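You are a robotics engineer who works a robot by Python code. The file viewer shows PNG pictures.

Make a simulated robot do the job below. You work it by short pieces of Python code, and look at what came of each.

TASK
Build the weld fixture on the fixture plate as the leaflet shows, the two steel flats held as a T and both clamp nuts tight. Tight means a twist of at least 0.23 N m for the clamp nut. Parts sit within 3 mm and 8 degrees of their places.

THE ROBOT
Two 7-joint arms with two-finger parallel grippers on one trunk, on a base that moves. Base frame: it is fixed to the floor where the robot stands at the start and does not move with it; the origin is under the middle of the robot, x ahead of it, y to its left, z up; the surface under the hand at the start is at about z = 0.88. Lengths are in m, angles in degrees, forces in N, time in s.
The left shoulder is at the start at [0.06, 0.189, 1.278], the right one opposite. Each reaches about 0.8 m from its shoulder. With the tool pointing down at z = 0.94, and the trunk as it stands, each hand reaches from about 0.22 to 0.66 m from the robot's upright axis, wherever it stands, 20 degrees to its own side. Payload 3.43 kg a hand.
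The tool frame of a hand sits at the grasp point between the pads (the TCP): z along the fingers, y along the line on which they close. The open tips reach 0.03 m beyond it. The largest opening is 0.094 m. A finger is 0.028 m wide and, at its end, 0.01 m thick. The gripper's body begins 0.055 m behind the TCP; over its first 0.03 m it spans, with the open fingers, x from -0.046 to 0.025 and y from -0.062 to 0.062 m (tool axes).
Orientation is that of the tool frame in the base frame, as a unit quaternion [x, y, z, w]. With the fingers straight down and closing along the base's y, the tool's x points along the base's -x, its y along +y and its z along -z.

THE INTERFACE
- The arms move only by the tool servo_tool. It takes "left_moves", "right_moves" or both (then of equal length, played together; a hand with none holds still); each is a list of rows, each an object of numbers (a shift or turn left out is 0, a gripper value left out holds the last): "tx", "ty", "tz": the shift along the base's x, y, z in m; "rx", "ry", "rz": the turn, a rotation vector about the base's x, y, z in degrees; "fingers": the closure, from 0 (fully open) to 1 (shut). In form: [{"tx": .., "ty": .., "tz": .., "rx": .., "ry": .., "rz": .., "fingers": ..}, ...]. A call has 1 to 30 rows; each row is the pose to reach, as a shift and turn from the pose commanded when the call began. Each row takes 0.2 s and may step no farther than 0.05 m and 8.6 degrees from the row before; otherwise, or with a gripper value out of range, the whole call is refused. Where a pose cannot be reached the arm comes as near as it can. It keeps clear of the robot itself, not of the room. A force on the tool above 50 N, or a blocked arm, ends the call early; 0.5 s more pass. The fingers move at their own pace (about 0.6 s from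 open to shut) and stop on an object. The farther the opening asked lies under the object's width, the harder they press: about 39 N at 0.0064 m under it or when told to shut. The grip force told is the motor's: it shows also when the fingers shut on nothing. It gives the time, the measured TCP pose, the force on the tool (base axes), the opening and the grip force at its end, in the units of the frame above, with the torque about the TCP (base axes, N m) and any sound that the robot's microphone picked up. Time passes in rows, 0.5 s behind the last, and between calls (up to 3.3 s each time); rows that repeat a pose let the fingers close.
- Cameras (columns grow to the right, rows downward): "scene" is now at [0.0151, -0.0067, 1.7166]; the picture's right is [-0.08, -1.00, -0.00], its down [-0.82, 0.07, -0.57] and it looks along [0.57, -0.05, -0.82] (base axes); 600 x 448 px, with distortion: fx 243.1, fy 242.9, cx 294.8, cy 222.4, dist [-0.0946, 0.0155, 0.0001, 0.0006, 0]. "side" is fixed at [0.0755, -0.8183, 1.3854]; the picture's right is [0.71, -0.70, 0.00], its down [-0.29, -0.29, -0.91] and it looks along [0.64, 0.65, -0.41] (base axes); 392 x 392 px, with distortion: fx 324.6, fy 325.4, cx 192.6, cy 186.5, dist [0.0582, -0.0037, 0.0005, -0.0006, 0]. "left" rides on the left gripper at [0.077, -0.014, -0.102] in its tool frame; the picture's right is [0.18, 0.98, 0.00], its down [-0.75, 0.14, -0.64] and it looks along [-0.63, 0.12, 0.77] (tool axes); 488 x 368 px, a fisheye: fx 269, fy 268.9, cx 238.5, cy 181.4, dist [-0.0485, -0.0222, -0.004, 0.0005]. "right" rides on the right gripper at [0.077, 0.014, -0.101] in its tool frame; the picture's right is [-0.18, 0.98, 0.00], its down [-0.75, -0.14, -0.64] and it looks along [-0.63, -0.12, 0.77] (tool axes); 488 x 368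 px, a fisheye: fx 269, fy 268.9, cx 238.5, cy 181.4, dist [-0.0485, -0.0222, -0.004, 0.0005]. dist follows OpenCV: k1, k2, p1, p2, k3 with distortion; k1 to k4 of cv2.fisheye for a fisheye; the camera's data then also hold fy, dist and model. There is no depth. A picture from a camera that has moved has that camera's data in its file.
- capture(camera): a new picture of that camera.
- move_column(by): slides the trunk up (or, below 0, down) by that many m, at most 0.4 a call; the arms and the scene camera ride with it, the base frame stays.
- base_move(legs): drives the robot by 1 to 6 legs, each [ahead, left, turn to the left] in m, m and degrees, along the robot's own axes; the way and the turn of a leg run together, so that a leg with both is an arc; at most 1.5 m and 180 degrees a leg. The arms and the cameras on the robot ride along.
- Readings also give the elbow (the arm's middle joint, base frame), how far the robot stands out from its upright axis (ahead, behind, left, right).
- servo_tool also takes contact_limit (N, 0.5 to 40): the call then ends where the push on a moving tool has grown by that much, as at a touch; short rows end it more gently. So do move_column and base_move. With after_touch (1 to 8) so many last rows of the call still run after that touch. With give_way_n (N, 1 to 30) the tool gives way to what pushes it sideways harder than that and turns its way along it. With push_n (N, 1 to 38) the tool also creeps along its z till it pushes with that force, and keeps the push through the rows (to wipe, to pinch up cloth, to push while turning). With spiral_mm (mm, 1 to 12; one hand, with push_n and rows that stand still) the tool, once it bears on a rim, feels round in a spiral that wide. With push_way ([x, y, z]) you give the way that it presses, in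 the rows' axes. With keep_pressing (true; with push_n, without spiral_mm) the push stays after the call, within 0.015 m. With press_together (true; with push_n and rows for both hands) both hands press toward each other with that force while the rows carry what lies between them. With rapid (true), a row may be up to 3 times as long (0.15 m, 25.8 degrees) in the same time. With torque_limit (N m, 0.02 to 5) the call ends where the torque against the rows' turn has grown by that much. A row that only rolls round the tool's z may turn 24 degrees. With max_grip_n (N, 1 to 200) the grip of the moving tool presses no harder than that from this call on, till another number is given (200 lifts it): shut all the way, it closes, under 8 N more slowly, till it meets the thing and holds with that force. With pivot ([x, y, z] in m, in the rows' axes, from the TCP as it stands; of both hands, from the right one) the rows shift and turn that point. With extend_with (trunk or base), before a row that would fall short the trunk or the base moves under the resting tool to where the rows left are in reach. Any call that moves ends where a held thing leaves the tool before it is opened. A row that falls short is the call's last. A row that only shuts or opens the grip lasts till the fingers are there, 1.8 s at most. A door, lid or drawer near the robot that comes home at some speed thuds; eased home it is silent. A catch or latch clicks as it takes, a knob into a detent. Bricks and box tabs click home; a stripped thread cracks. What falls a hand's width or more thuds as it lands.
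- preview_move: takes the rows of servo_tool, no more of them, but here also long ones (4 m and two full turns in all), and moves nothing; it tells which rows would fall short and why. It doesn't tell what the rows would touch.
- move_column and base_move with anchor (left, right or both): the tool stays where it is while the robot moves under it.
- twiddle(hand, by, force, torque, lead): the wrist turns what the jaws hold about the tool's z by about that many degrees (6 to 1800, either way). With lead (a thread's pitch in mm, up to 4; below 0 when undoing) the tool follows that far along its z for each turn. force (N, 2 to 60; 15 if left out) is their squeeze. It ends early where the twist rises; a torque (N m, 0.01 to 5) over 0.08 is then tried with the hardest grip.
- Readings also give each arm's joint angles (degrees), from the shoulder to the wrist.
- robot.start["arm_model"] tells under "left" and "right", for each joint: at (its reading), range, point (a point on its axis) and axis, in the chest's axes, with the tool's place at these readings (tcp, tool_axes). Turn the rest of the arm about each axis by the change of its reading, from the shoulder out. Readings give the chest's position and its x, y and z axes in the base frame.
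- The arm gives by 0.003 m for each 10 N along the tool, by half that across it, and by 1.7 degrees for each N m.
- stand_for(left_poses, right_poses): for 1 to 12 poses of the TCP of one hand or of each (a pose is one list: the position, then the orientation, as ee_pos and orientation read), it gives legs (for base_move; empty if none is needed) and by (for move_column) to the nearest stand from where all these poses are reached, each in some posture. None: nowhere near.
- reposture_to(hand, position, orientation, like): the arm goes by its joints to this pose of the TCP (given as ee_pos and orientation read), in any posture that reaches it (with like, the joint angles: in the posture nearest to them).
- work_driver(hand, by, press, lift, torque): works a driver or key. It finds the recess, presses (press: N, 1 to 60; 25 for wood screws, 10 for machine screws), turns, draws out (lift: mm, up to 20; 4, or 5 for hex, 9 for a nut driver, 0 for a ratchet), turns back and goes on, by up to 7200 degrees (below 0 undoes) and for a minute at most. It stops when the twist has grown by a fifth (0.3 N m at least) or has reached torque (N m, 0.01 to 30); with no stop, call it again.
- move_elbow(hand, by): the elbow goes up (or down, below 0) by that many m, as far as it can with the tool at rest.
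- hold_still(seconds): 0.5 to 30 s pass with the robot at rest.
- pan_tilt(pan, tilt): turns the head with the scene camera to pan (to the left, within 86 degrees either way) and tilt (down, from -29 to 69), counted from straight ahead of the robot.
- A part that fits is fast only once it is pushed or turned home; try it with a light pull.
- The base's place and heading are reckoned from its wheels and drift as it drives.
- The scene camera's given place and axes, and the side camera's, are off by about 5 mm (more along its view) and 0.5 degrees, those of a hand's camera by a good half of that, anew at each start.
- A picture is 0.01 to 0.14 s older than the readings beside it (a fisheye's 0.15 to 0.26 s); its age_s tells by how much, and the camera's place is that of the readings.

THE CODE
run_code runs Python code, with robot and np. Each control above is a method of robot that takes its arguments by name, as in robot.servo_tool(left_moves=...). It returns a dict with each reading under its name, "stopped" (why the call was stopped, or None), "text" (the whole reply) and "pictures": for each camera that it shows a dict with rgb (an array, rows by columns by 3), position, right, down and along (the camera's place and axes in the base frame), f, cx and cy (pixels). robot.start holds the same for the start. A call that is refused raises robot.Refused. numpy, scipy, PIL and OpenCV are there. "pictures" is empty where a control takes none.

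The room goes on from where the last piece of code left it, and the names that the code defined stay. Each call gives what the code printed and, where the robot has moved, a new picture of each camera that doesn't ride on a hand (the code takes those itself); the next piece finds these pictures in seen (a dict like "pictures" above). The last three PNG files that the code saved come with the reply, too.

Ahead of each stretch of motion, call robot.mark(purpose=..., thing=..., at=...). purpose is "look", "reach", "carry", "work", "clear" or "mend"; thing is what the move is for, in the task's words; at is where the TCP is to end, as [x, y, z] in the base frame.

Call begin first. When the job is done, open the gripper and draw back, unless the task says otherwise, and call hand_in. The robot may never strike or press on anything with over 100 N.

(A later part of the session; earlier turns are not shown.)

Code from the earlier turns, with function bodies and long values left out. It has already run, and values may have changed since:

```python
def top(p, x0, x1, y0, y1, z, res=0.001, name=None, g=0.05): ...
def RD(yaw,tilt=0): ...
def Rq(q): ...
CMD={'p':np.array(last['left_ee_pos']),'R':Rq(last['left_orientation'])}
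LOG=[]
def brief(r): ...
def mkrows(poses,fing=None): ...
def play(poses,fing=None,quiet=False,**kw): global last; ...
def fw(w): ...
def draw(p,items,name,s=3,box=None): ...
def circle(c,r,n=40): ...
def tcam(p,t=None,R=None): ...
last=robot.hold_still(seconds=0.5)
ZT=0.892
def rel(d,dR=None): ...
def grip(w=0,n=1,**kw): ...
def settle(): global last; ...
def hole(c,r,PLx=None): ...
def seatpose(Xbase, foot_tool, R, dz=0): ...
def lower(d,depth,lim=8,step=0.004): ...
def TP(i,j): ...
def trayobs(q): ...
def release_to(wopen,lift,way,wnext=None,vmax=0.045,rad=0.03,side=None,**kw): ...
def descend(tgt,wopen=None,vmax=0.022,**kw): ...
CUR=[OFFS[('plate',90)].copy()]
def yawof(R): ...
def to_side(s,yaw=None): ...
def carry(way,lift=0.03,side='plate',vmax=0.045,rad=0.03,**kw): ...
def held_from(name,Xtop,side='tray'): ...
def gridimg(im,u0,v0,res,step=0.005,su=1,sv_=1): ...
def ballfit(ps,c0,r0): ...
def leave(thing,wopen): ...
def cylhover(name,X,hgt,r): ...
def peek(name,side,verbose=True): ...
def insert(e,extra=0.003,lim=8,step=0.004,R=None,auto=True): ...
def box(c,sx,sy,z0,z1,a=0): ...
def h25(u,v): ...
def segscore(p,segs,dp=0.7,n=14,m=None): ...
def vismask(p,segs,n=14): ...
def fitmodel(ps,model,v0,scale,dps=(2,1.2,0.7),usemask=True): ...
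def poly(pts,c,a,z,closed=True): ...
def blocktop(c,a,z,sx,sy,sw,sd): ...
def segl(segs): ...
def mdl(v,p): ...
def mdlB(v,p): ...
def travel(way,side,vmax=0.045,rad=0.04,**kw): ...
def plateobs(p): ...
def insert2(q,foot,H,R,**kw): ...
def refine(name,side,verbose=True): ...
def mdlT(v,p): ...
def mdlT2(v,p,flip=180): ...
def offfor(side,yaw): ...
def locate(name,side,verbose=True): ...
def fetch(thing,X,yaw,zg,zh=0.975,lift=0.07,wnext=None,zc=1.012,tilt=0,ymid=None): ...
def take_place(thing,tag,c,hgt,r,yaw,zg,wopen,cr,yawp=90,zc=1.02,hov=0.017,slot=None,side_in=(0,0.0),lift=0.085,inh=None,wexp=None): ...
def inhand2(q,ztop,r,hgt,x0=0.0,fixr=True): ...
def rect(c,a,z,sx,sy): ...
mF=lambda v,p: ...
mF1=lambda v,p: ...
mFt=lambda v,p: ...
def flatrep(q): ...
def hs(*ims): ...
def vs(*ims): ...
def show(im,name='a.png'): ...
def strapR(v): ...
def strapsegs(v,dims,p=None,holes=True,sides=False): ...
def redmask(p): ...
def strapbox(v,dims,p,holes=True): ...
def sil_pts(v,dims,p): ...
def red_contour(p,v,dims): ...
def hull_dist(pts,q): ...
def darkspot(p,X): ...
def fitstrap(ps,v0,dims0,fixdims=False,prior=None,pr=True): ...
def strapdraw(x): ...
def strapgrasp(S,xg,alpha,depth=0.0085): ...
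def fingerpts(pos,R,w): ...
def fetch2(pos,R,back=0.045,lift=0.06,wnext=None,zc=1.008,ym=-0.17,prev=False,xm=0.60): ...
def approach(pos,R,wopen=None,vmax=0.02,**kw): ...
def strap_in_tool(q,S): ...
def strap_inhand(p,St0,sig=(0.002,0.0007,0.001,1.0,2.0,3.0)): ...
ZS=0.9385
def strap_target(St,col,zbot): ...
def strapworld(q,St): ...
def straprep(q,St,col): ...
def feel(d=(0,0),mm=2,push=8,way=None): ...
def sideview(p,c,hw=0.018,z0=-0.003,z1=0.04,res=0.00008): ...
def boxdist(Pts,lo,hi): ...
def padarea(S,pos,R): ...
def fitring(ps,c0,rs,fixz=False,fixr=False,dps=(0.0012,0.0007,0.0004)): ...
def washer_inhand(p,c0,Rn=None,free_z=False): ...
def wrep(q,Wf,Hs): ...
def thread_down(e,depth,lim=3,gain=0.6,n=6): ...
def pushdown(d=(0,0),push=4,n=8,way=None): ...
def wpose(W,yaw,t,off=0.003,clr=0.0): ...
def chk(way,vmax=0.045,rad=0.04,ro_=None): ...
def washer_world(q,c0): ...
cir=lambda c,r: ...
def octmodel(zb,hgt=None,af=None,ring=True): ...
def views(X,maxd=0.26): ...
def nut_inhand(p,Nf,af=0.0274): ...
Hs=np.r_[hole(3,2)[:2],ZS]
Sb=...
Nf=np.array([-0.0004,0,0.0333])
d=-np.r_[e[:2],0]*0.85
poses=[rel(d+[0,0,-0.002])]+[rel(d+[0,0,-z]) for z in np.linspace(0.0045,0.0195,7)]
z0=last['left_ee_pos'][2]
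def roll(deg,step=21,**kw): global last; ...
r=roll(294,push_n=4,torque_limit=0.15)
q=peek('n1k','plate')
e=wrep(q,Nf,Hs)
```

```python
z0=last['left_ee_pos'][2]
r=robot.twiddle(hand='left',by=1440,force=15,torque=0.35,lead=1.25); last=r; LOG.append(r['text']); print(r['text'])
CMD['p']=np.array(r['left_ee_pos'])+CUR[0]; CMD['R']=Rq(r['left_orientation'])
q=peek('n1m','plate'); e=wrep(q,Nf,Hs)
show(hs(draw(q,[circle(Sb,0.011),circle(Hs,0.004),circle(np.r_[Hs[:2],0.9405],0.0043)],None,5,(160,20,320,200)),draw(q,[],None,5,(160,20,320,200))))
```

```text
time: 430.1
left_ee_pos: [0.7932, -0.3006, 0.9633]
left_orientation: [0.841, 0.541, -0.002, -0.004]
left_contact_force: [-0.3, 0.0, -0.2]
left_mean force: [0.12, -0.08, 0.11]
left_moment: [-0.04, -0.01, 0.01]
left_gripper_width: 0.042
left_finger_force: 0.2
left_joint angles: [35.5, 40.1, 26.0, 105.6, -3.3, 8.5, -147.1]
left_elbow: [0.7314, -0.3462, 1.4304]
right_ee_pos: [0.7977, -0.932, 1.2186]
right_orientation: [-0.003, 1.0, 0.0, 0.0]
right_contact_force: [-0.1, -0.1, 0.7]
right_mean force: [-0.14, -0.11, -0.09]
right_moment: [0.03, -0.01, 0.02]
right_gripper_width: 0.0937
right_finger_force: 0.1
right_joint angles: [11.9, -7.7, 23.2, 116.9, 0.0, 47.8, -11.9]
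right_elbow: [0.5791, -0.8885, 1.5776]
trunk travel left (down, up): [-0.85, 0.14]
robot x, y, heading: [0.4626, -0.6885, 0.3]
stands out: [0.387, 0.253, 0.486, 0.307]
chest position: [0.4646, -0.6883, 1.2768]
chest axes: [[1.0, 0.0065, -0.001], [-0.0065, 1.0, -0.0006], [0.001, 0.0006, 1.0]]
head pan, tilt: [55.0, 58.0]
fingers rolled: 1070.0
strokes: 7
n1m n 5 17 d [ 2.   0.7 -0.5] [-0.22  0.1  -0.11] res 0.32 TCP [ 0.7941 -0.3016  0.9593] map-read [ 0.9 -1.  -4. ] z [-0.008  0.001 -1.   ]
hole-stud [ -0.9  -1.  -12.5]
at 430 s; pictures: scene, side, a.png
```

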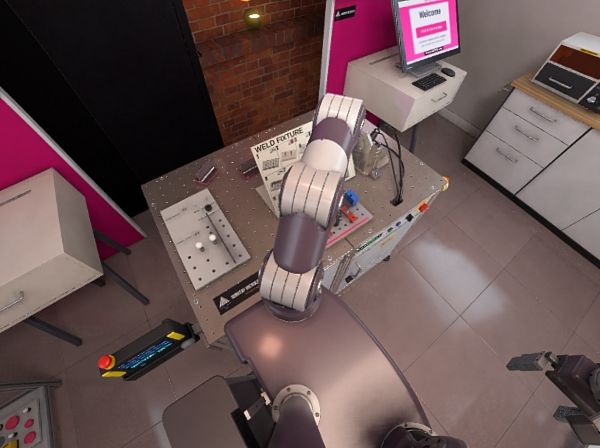

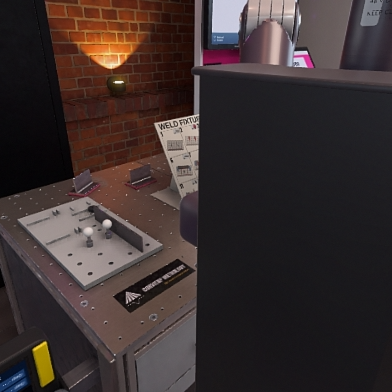

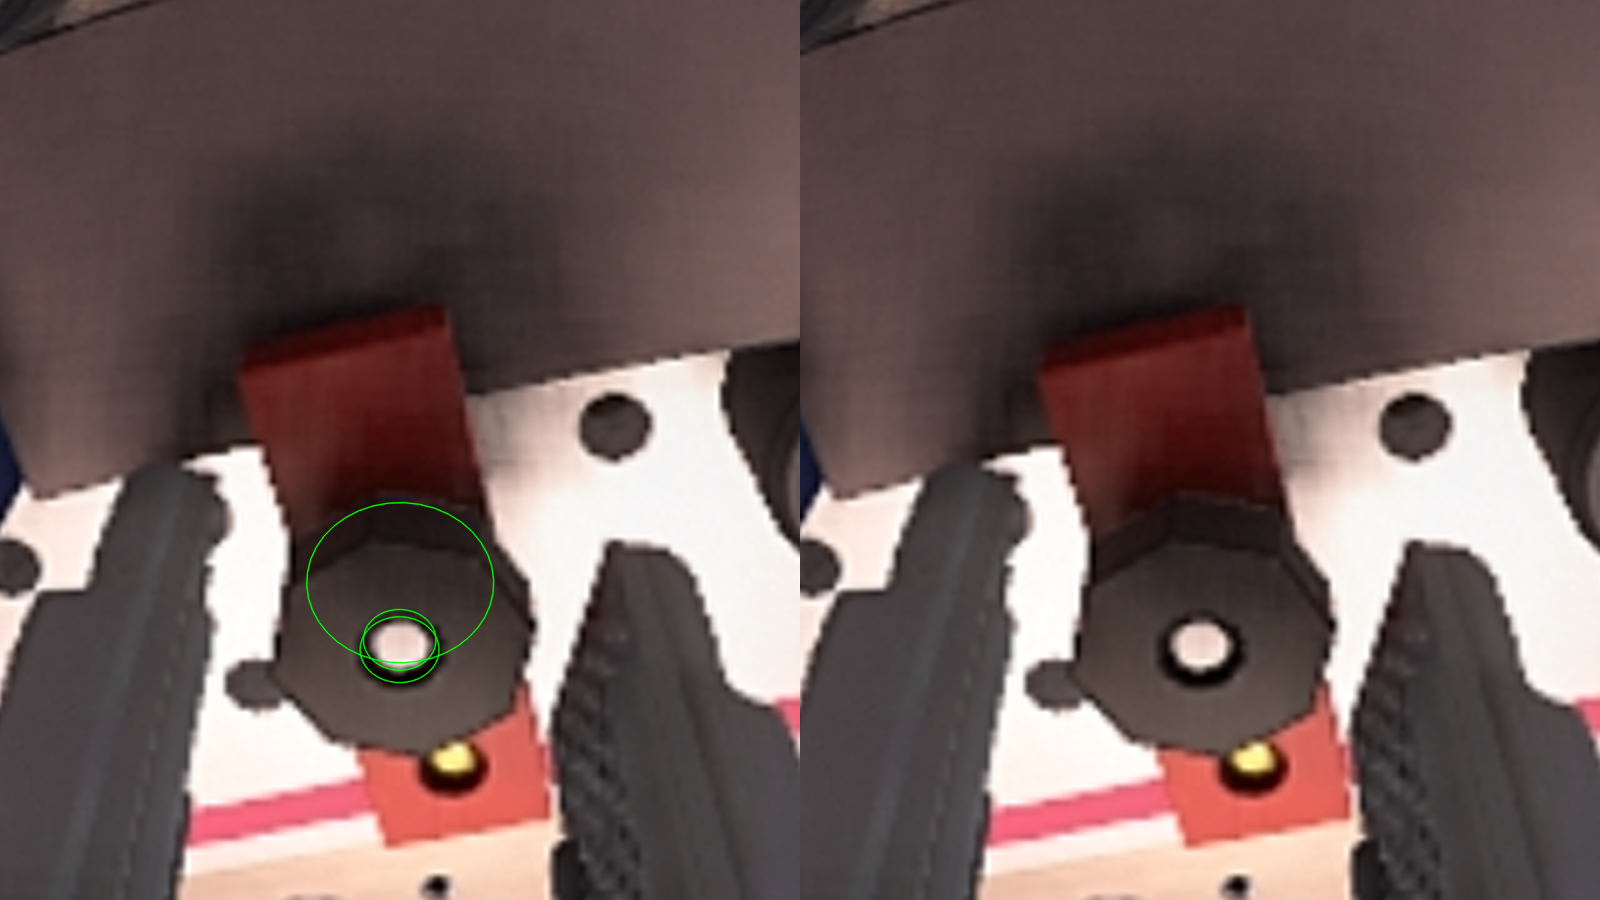

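```python
print({k:v for k,v in r.items() if k not in('pictures','text')})
md=octmodel(0.9265+0.004,0.010,0.0274)
def nutz(q,Hs,a0,z0=0.9265):
    def m(v,p):
        mm=octmodel(v[0]+0.004,0.010,0.0274); return mm(np.r_[Hs[:2],v[1]],p)
    v=fitmodel([q],m,[z0,a0],[0.0007,2]); return v,m(v,q)
v,segs=nutz(q,Hs,yawof(q['Rc'])%45); print(v)
draw(q,[np.array(s) for s in segs],'a.png',8,(190,90,290,190));
```

```text
{'stopped': None, 'time': 430.1, 'left_ee_pos': [0.7932, -0.3006, 0.9633], 'left_orientation': [0.841, 0.541, -0.002, -0.004], 'left_contact_force': [-0.3, 0.0, -0.2], 'left_mean force': [0.12, -0.08, 0.11], 'left_moment': [-0.04, -0.01, 0.01], 'left_gripper_width': 0.042, 'left_finger_force': 0.2, 'left_joint angles': [35.5, 40.1, 26.0, 105.6, -3.3, 8.5, -147.1], 'left_elbow': [0.7314, -0.3462, 1.4304], 'right_ee_pos': [0.7977, -0.932, 1.2186], 'right_orientation': [-0.003, 1.0, 0.0, 0.0], 'right_contact_force': [-0.1, -0.1, 0.7], 'right_mean force': [-0.14, -0.11, -0.09], 'right_moment': [0.03, -0.01, 0.02], 'right_gripper_width': 0.0937, 'right_finger_force': 0.1, 'right_joint angles': [11.9, -7.7, 23.2, 116.9, 0.0, 47.8, -11.9], 'right_elbow': [0.5791, -0.8885, 1.5776], 'trunk travel left (down, up)': [-0.85, 0.14], 'robot x, y, heading': [0.4626, -0.6885, 0.3], 'stands out': [0.387, 0.253, 0.486, 0.307], 'chest position': [0.4646, -0.6883, 1.2768], 'chest axes': [[1.0, 0.0065, -0.001], [-0.0065, 1.0, -0.0006], [0.001, 0.0006, 1.0]], 'head pan, tilt': [55.0, 58.0], 'fingers rolled': 1070.0, 'strokes': 7}
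[ 0.92735452 19.85935694]
at 430 s; pictures: a.png
```

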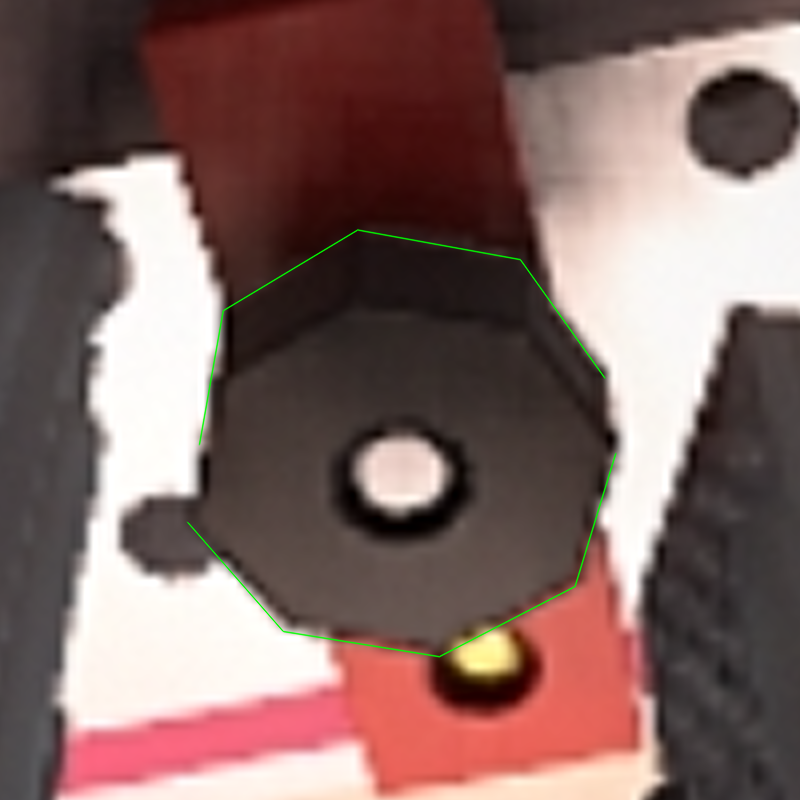

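```python
r=robot.twiddle(hand='left',by=540,force=15,torque=0.35,lead=1.25); last=r; LOG.append(r['text'])
print([l for l in r['text'].split('\n') if not l.startswith(('right_','chest','stands','head','robot x','trunk'))], r['stopped'])
CMD['p']=np.array(r['left_ee_pos'])+CUR[0]; CMD['R']=Rq(r['left_orientation'])
q=peek('n1n','plate'); e=wrep(q,Nf,Hs); print(yawof(q['Rc']))
v,segs=nutz(q,Hs,yawof(q['Rc'])%45); print(v)
show(hs(draw(q,[np.array(s) for s in segs],None,5,(160,20,320,200)),draw(q,[],None,5,(160,20,320,200))))
```

```text
['time: 461.9', 'left_ee_pos: [0.7937, -0.3001, 0.9635]', 'left_orientation: [-0.587, 0.809, 0.006, 0.004]', 'left_contact_force: [-0.6, -0.5, 0.5]', 'left_mean force: [-0.22, -0.03, 0.06]', 'left_moment: [-0.02, -0.01, -0.02]', 'left_gripper_width: 0.0426', 'left_finger_force: 0.1', 'left_joint angles: [35.5, 35.4, 34.3, 100.3, -3.5, 9.7, 39.4]', 'left_elbow: [0.7263, -0.3487, 1.4304]', 'fingers rolled: 221.0', 'strokes: 4', 'stopped: the twist at the wrist rose to the torque asked for'] the twist at the wrist rose to the torque asked for
n1n n 9 21 d [ 0.7 -4.6 -0.5] [ 0.32 -0.02 -0.1 ] res 0.17 TCP [ 0.7941 -0.3008  0.9597] map-read [ 0.4 -0.7 -3.8] z [-0.002  0.018 -1.   ]
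hole-stud [ -0.4   1.2 -12.1]
71.70821565254226
[ 0.92646492 27.80744891]
at 462 s; pictures: scene, side, a.png
```

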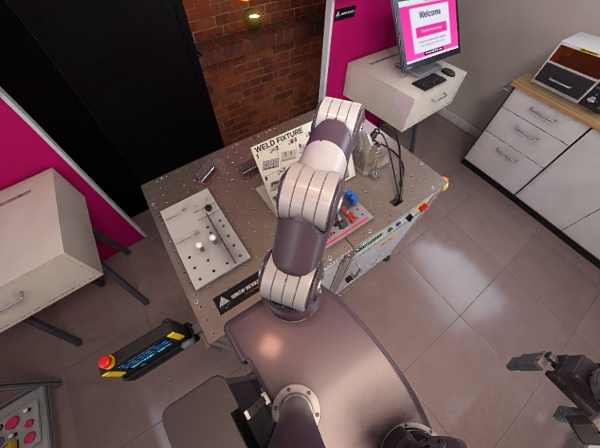

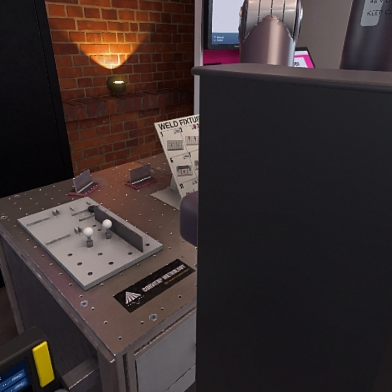

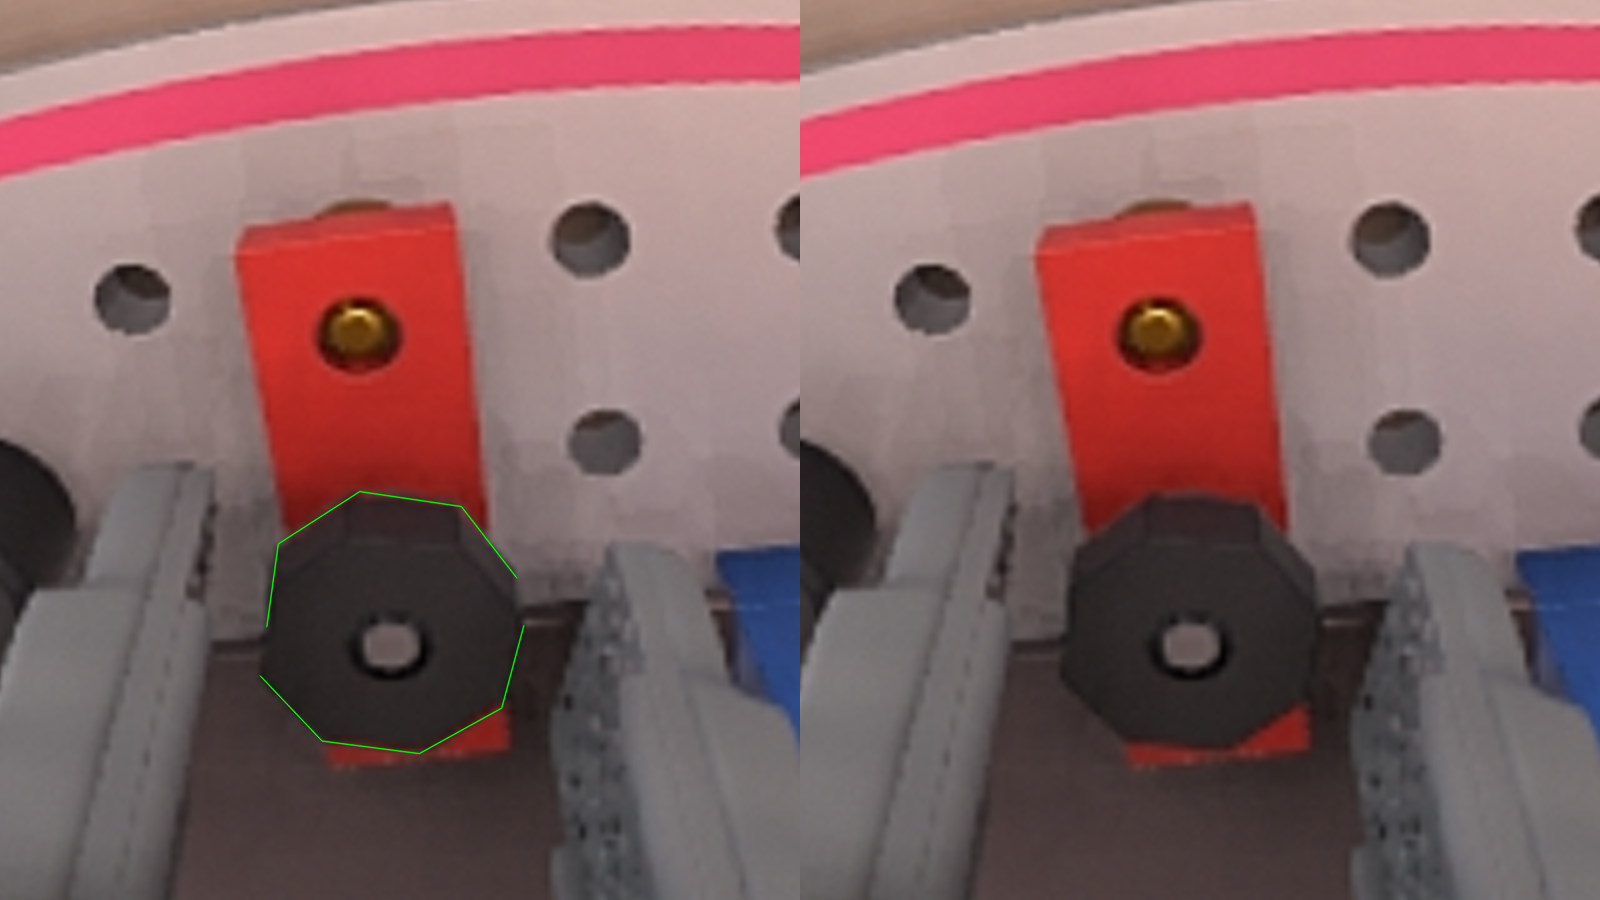

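```python
N2=np.array([0.4715,0.051,ZT]); Rn2=RD(82); p0=CMD['p'].copy()
way=[(p0+[0,0,0.05],RD(72)),([0.60,-0.21,1.012],RD(78)),([0.49,0.01,1.005],Rn2),(np.r_[N2[:2],0.995],Rn2),(np.r_[N2[:2],0.968],Rn2)]
chk(way,rad=0.035)
print(robot.preview_move(left_moves=mkrows(way+[(np.r_[N2[:2],0.928],Rn2)]))['text'])
```

```text
[ 0.795 -0.301  0.983] [ 35.6  31.8  32.9 102.5  -1.9  12.5  37.8] 0.0 0.0
[ 0.78  -0.294  1.009] [ 38.4  26.9  32.  106.2  -0.1  14.9  33.9] 0.0 0.0
[ 0.742 -0.276  1.01 ] [ 45.3  24.7  33.3 109.3  -0.1  12.6  28.1] 0.0 0.0
[ 0.703 -0.258  1.011] [ 53.   23.3  34.2 111.4  -0.1  11.   21.6] 0.0 0.0
[ 0.665 -0.24   1.011] [ 61.1  22.6  34.6 112.5  -0.1  10.2  14.6] 0.0 0.0
[ 0.626 -0.222  1.012] [ 69.4  22.6  34.5 112.5  -0.1  10.4   7.5] 0.0 0.0
[ 0.595 -0.196  1.011] [ 76.4  24.5  33.1 109.5  -0.   12.7   1.5] 0.0 0.0
[ 0.575 -0.159  1.01 ] [ 81.1  28.8  30.4 103.4  -0.   17.3  -2.5] 0.0 0.0
[ 0.556 -0.121  1.009] [84.8 33.9 27.2 96.3 -0.  22.5 -5.5] 0.0 0.0
[ 0.536 -0.083  1.008] [87.8 39.7 23.7 88.5 -0.  28.1 -7.9] 0.0 0.0
[ 0.517 -0.045  1.007] [90.4 46.2 19.6 79.7  0.  34.3 -9.8] 0.0 0.0
[ 0.498 -0.007  1.006] [ 92.6  54.   14.9  69.7   0.   41.3 -11.2] 0.0 0.0
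[0.48  0.031 1.   ] [ 94.3  64.1   9.   57.4   0.   49.4 -12.6] 0.0 0.0
[0.472 0.051 0.983] [ 95.   72.8   5.   48.2   0.   53.9 -13.4] 0.0 0.0
[0.472 0.051 0.968] [ 95.   75.    4.9  46.8   0.   53.2 -13.4] 0.0 0.0
15 every row is in reach
every row is in reach
at 462 s; pictures: scene, side
```

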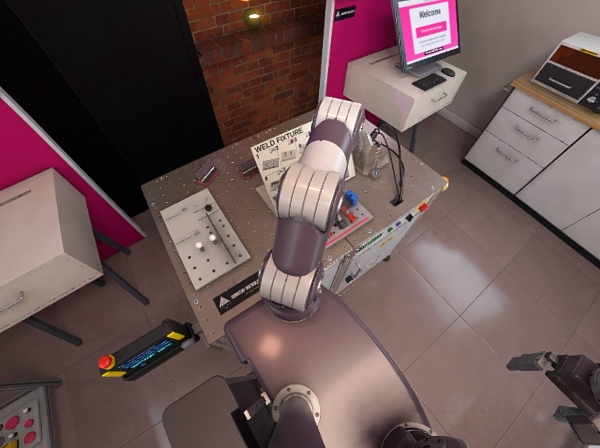

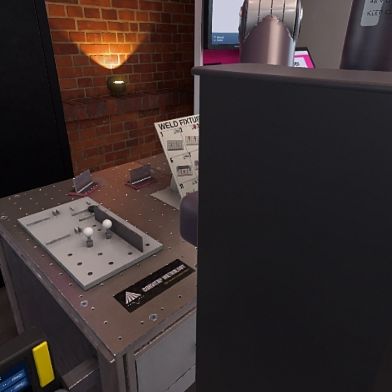

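```python
robot.mark(purpose="reach",thing="second clamp nut",at=[0.4715,0.051,0.931])
travel(way,'tray',rad=0.035,width=0.038,fstart=4); settle()
print(last['left_joint angles'])
q=locate('n2','tray')
md=octmodel(ZT+0.004,0.010)
v=fitmodel([q],md,[0.4715,0.051,-8,0.0274],[0.0007,0.0007,2,0.0005]); print(v.round(4))
c,rs=fitring([q],[v[0],v[1],ZT+0.014],[0.0045],fixz=True); print(c.round(4),rs.round(4))
show(hs(top(q,0.43,0.51,0.01,0.09,0.900,0.0001,g=0.01),draw(q,[np.array(s) for s in md(v,q)]+[circle(c,rs[0])],None,5,(160,10,320,170))))
```

```text
t 466.0 pos [0.4678, 0.0521, 0.9738] yaw 82.0 z [ 0.001 -0.002 -1.   ] F [0.4, -0.4, -0.2] M [0.04, 0.0, 0.0] w 0.0378 g 0.1 stop None
  >> left joints allow a turn about the tool's z of: [150.0, -180.0]
[95.3, 73.6, 6.8, 46.6, 0.1, 52.9, -13.8]
n2 n 0 10 d [ 3.1 -1.6  1.9] [ 0.03  0.14 -0.16] res 0.12 TCP [0.4705 0.0525 0.9702] map-read [ 2.7  0.2 -3.4] z [ 0.     0.001 -1.   ]
[ 0.4715  0.0514 -8.3704  0.0278]
[0.4715 0.0512 0.906 ] [0.0043]
at 466 s; pictures: scene, side, a.png
```

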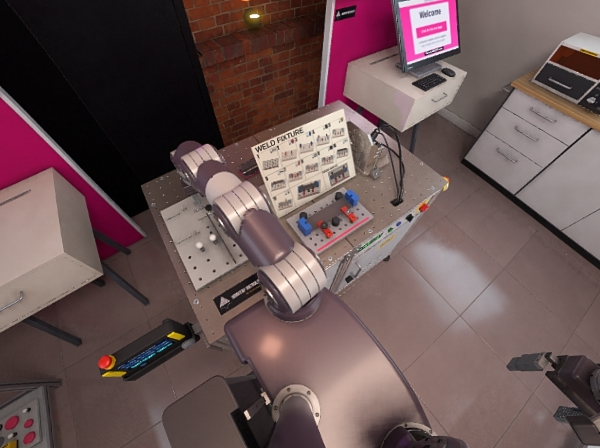

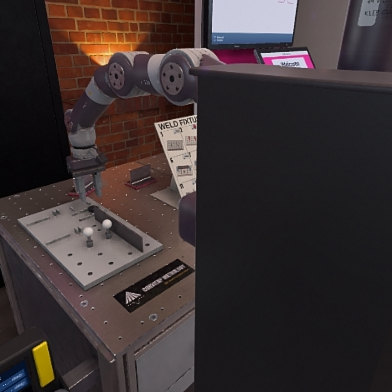

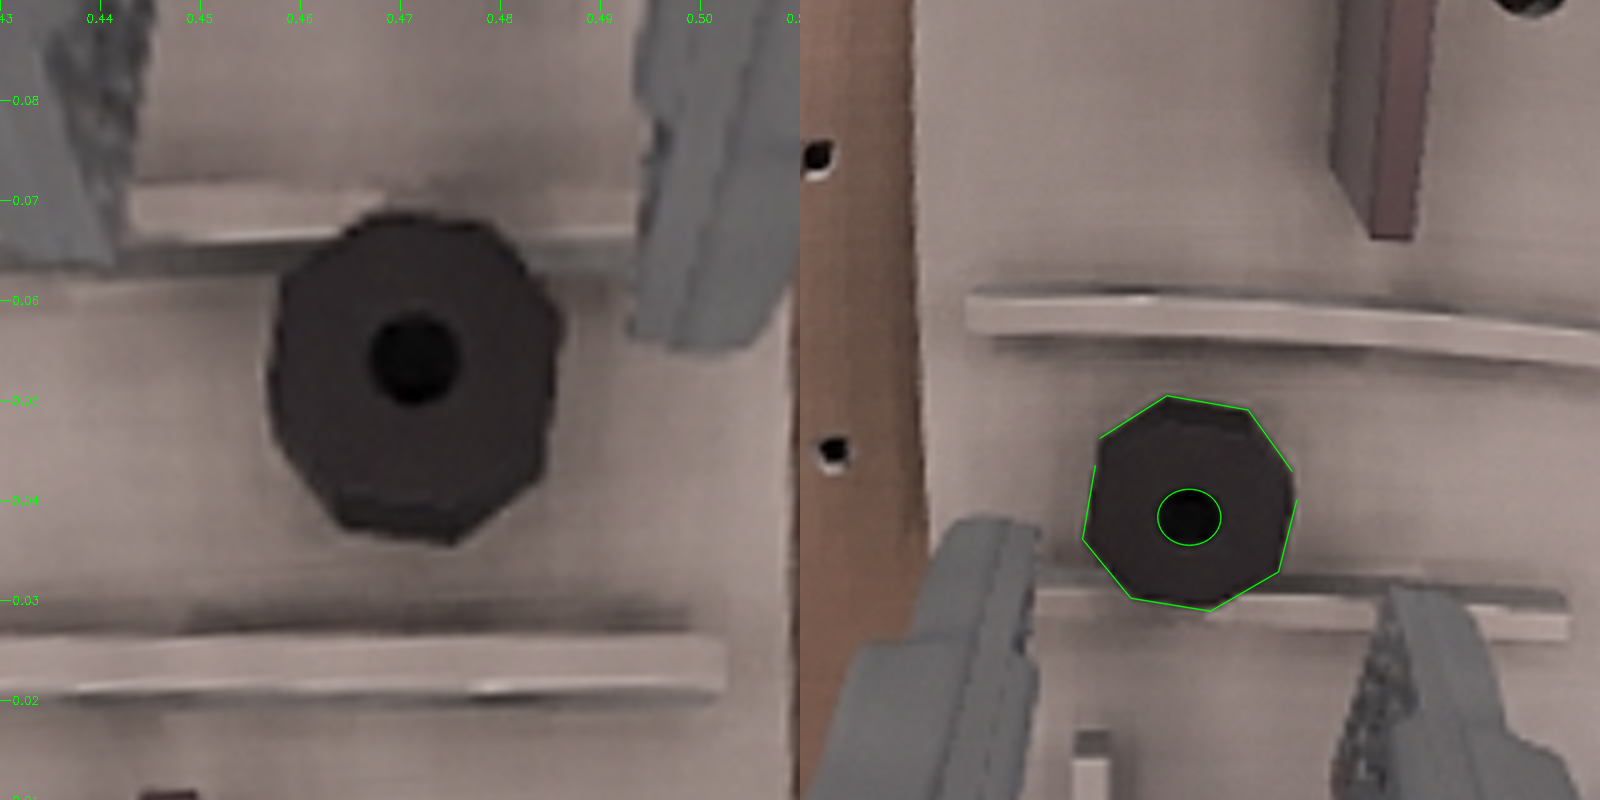

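```python
Rn2=RD(90+v[2]); tgt=(np.r_[v[0],v[1]-0.0007,0.9005+0.030],Rn2)
r=descend(tgt,contact_limit=3); 
if r['stopped']: CMD['p']=CMD['p']+CUR[0]
settle()
g=locate('n2a','tray')
md=octmodel(ZT+0.004,0.010,0.0276)
v2=fitmodel([g],md,v[:3],[0.0005,0.0005,2])
print(v2.round(4),'in tool',g['Rc'].inv().apply(np.r_[v2[:2],ZT]-g['tc']).round(4))
show(hs(draw(g,[np.array(s) for s in md(v2,g)],None,5,(160,50,320,200)),draw(g,[],None,5,(160,50,320,200))))
```

```text
t 468.5 pos [0.4729, 0.047, 0.9343] yaw 82.0 z [ 0.001 -0.002 -1.   ] F [0.2, -0.6, -0.9] M [0.03, -0.02, 0.04] w 0.0378 g 0.0 stop None
  >> left joints allow a turn about the tool's z of: [160.0, -180.0]
n2a n 0 7 d [ 3.6 -2.8  1.8] [ 0.07  0.14 -0.03] res 0.17 TCP [0.4751 0.048  0.9312] map-read [ 2.2  1.1 -3.2] z [-0.002  0.002 -1.   ]
[ 0.4714  0.0515 -7.1479] in tool [-0.0029  0.004   0.0392]
at 469 s; pictures: scene, side, a.png
```

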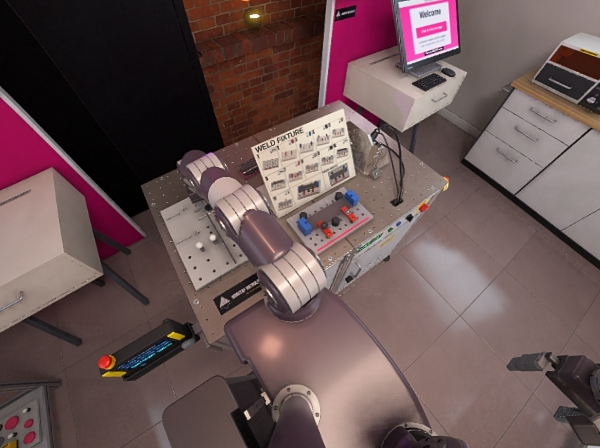

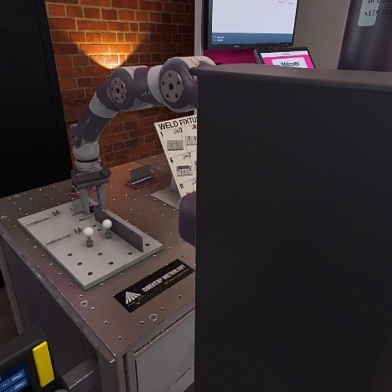

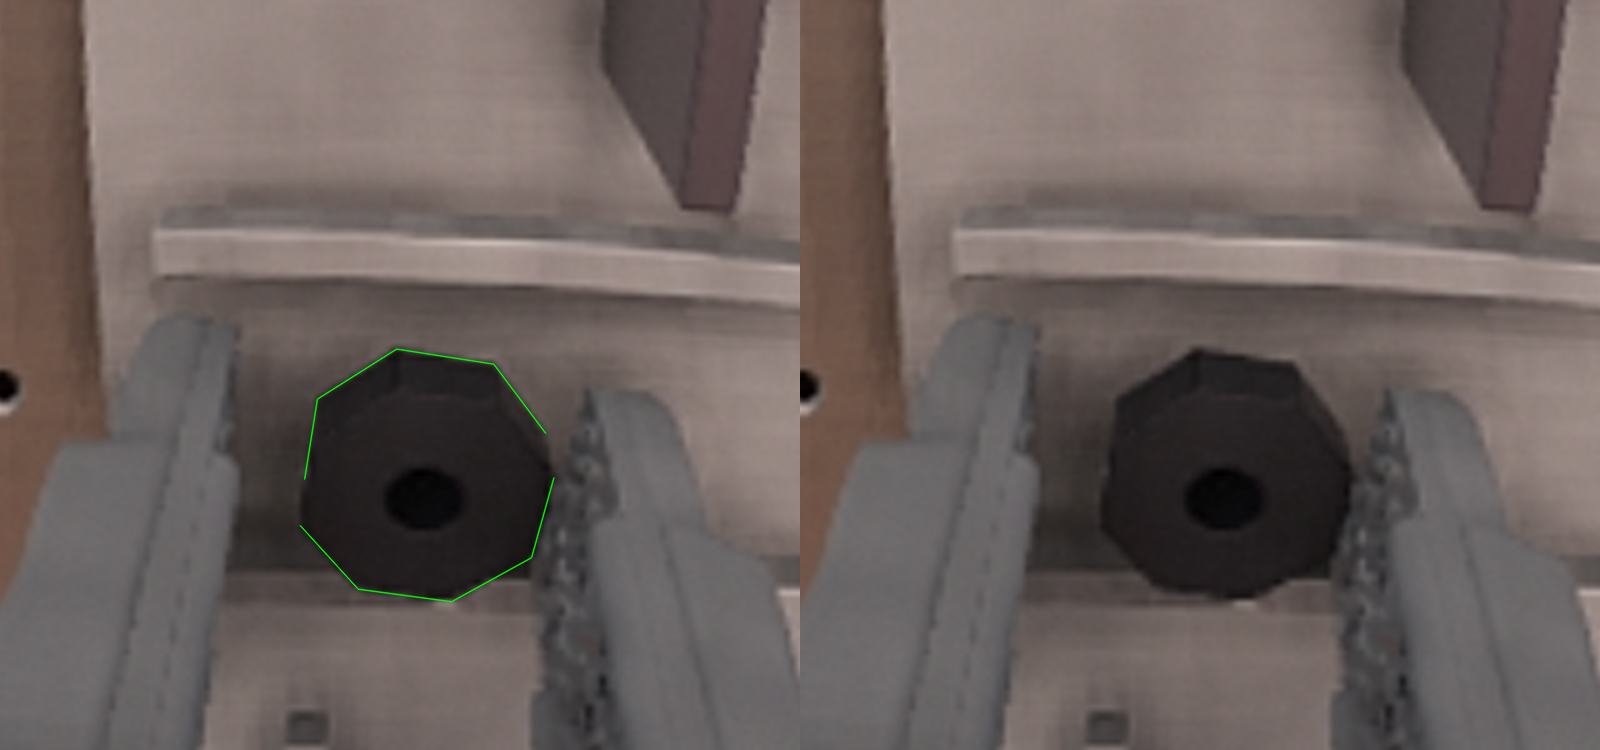

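```python
d=(v2[:2]-g['tc'][:2])*0.72
play([rel([d[0]*0.6,d[1]*0.6,0]),rel([d[0],d[1],-0.0003])],contact_limit=3); settle()
g=locate('n2b','tray')
v2=fitmodel([g],md,v[:3],[0.0005,0.0005,2]); Nt=g['Rc'].inv().apply(np.r_[v2[:2],ZT]-g['tc'])
print(v2.round(4),'in tool',Nt.round(4))
show(hs(draw(g,[np.array(s) for s in md(v2,g)],None,5,(160,50,320,200)),draw(g,[],None,5,(160,50,320,200))))
```

```text
t 469.8 pos [0.4682, 0.0492, 0.9333] yaw 82.0 z [-0.    -0.003 -1.   ] F [-0.5, -1.0, 0.5] M [-0.07, 0.06, 0.02] w 0.0378 g 0.3 stop None
  >> left joints allow a turn about the tool's z of: [150.0, -180.0]
n2b n 0 7 d [ 3.8 -1.2  0.8] [0.04 0.08 0.02] res 0.17 TCP [0.4707 0.0499 0.9301] map-read [ 3.5  0.8 -3. ] z [ 0.     0.002 -1.   ]
[ 0.4715  0.0512 -8.0767] in tool [-0.0013 -0.0006  0.0381]
at 470 s; pictures: scene, side, a.png
```

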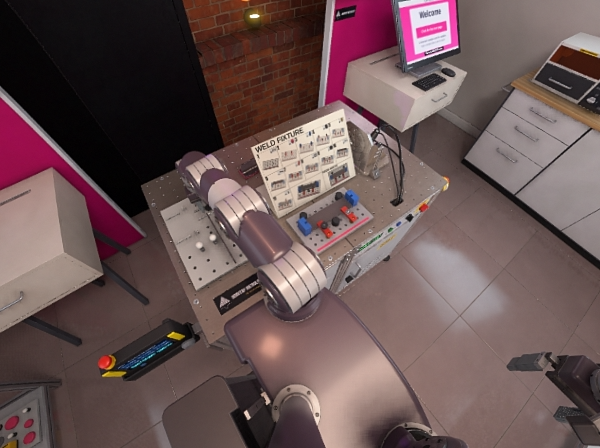

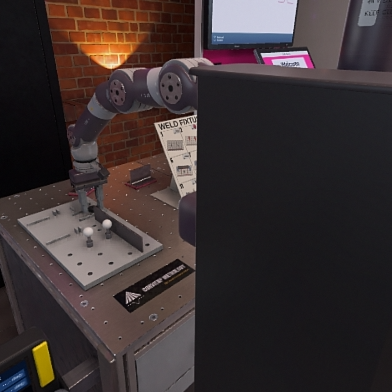

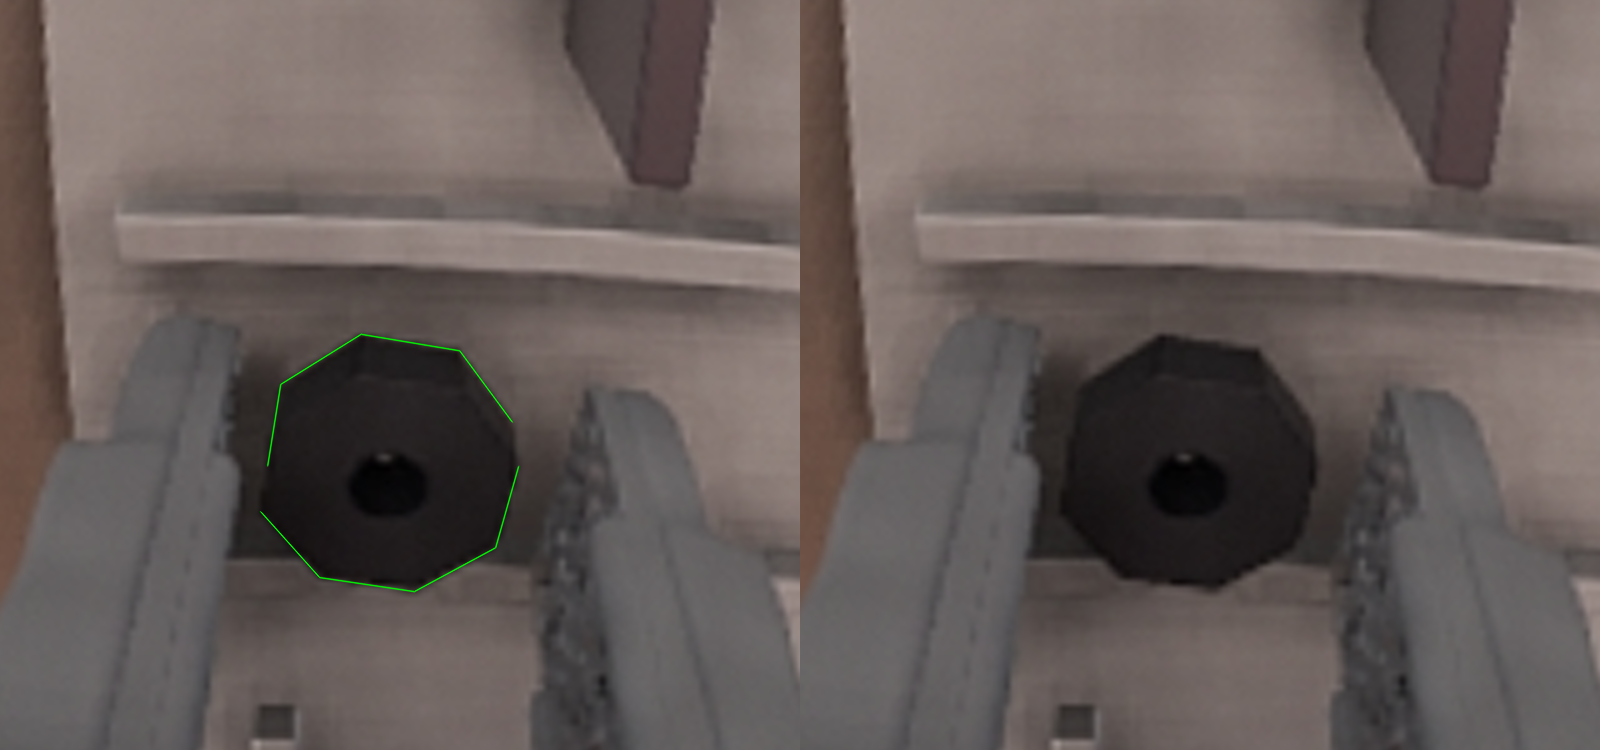

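```python
t=rel([0.0003,0.0009,0.0002]); play([t,t],[None,fw(0)]); 
if last['left_finger_force']<30: grip(0)
g=peek('n2g','tray'); Nf=g['Rc'].inv().apply(np.r_[v2[:2],ZT]-g['tc']); Nf[1]=0; print(Nf.round(4))
Ni,a,segs=nut_inhand(g,Nf,0.0276); print(Ni.round(4),a)
Hs=np.r_[hole(7,2)[:2],ZS]; Rp=RD(170); tp=seatpose(Hs,Nf,Rp,0.006)
robot.mark(purpose="carry",thing="second clamp nut",at=[float(x) for x in tp[0]-[0,0,0.012]])
if 0.024<last['left_gripper_width']<0.029 and last['left_finger_force']>30:
    carry([([0.50,-0.01,1.012],RD(88)),([0.60,-0.21,1.018],RD(115)),([0.75,-0.28,1.018],RD(143)),([tp[0][0]-0.004,tp[0][1],1.015],Rp),tp],lift=0.065,rad=0.035); settle()
    print(last['left_joint angles'])
    q=locate('n2h','plate'); Ni,a,segs=nut_inhand(q,Nf,0.0276); print(Ni.round(4),a); e=wrep(q,Ni,Hs)
    Sb=np.r_[Hs[:2],0.9265]
    show(hs(draw(q,[circle(Sb,0.004),circle(Sb,0.011),circle(Hs,0.004)],None,5,(160,20,320,200)),draw(tcam(q),[np.array(s) for s in segs],None,5,(160,20,320,200))))
```

```text
t 471.0 pos [0.4674, 0.0507, 0.933] yaw 82.0 z [-0.    -0.003 -1.   ] F [0.2, -2.6, 0.8] M [-0.03, 0.0, 0.02] w 0.0269 g 38.6 stop None
  >> left joints allow a turn about the tool's z of: [150.0, -180.0]
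n2g n 0 8 d [ 3.  -2.5  0.4] [ 0.06  0.07 -0.1 ] res 0.08 TCP [0.4706 0.0509 0.9303] map-read [ 3.2  0.2 -2.7] z [ 0.001 -0.001 -1.   ]
[-0.0005  0.      0.0383]
[-0.001  -0.0001  0.0383] -0.950395136199399
t 475.6 pos [0.913, -0.2983, 0.985] yaw 170.1 z [ 0.002  0.002 -1.   ] F [0.3, 0.2, 0.1] M [-0.01, 0.04, 0.0] w 0.0269 g 39.0 stop None
  >> left joints allow a turn about the tool's z of: [310.0, -30.0]
[26.9, 45.5, 25.0, 80.2, -0.1, 29.1, 142.9]
n2h n 6 4 d [ 3.5 -0.7  0.4] [-0.14  0.22  0.05] res 0.11 TCP [ 0.9135 -0.2992  0.9807] map-read [ 1.2 -0.9 -4.1] z [-0.002 -0.001 -1.   ]
[-0.0012  0.      0.0383] -1.545648985378992
hole-stud [-2.4  1.9  3.9]
at 476 s; pictures: scene, side, a.png
```

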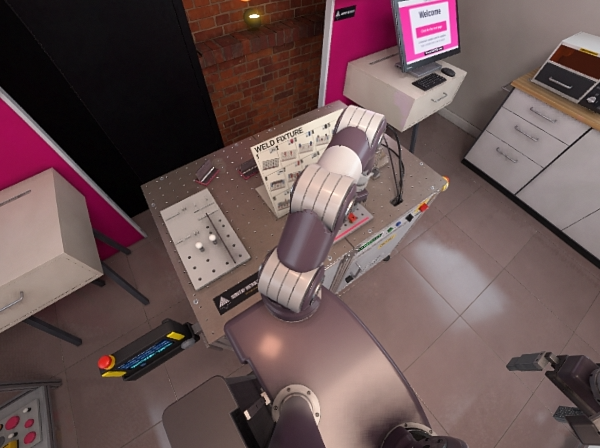

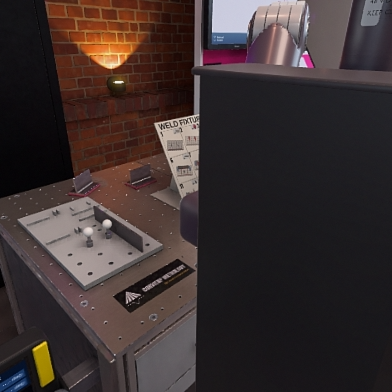

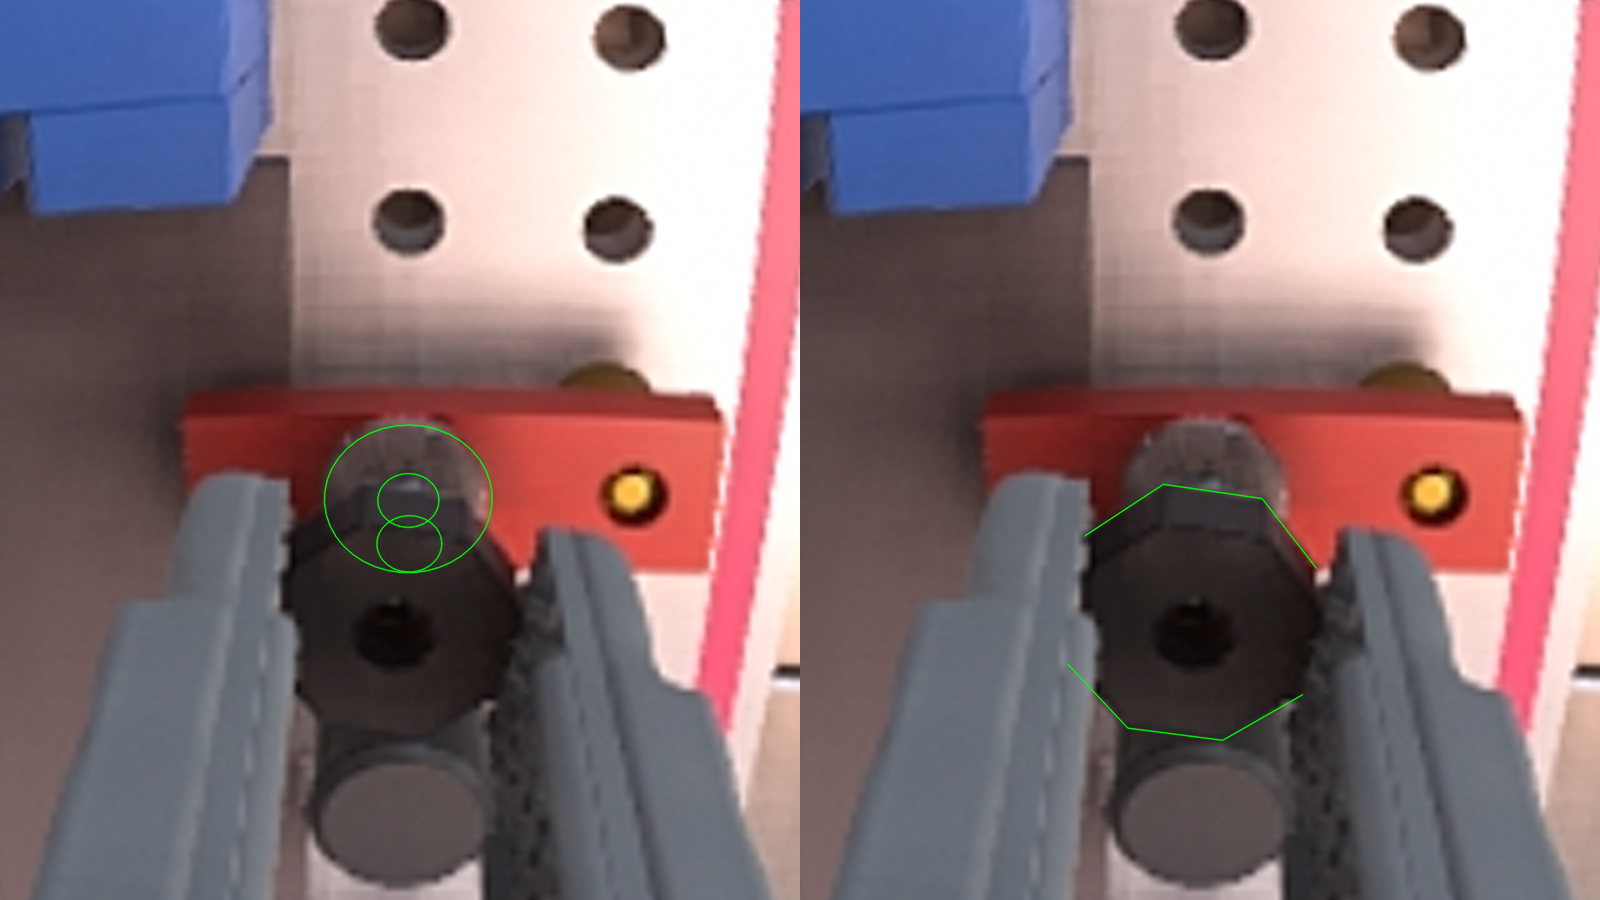

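```python
Nf=np.array([-0.0007,0,0.0380]); e=wrep(q,Nf,Hs)
d=-np.r_[e[:2],0]*0.72
poses=[rel(d+[0,0,-0.001])]+[rel(d+[0,0,-z]) for z in np.linspace(0.0025,0.014,6)]
z0=last['left_ee_pos'][2]; r=play(poses,contact_limit=3); print('sank %.1f'%((z0-r['left_ee_pos'][2])*1000))
if r['stopped']: CMD['p']=CMD['p']+CUR[0]
q=peek('n2i','plate'); e=wrep(q,Nf,Hs)
show(hs(draw(q,[circle(Sb,0.011),circle(Hs,0.004)],None,5,(160,20,320,200)),draw(q,[],None,5,(160,20,320,200))))
```

```text
hole-stud [-1.9  1.8  4.2]
t 477.4 pos [0.9149, -0.3001, 0.9797] yaw 170.1 z [ 0.     0.002 -1.   ] F [-0.8, 0.9, -0.8] M [0.0, 0.08, 0.01] w 0.0269 g 39.2 stop stopped in row 4 (left hand): the force on the tool changed by as much as was asked; the commanded pose now lies on the row's line, as far along as the tool got
  >> left joints allow a turn about the tool's z of: [310.0, -30.0]
  >> stopped in row 4 (left hand): the force on the tool changed by as much as was asked; the commanded pose now lies on the row's line, as far along as the tool got
sank 5.1
n2i n 6 3 d [ 3.5 -1.1 -0.3] [-0.34  0.23  0.02] res 0.15 TCP [ 0.9157 -0.3014  0.9762] map-read [ 0.8 -1.3 -3.5] z [-0.003 -0.001 -1.   ]
hole-stud [ 0.3 -0.4 -0.3]
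at 477 s; pictures: scene, side, a.png
```

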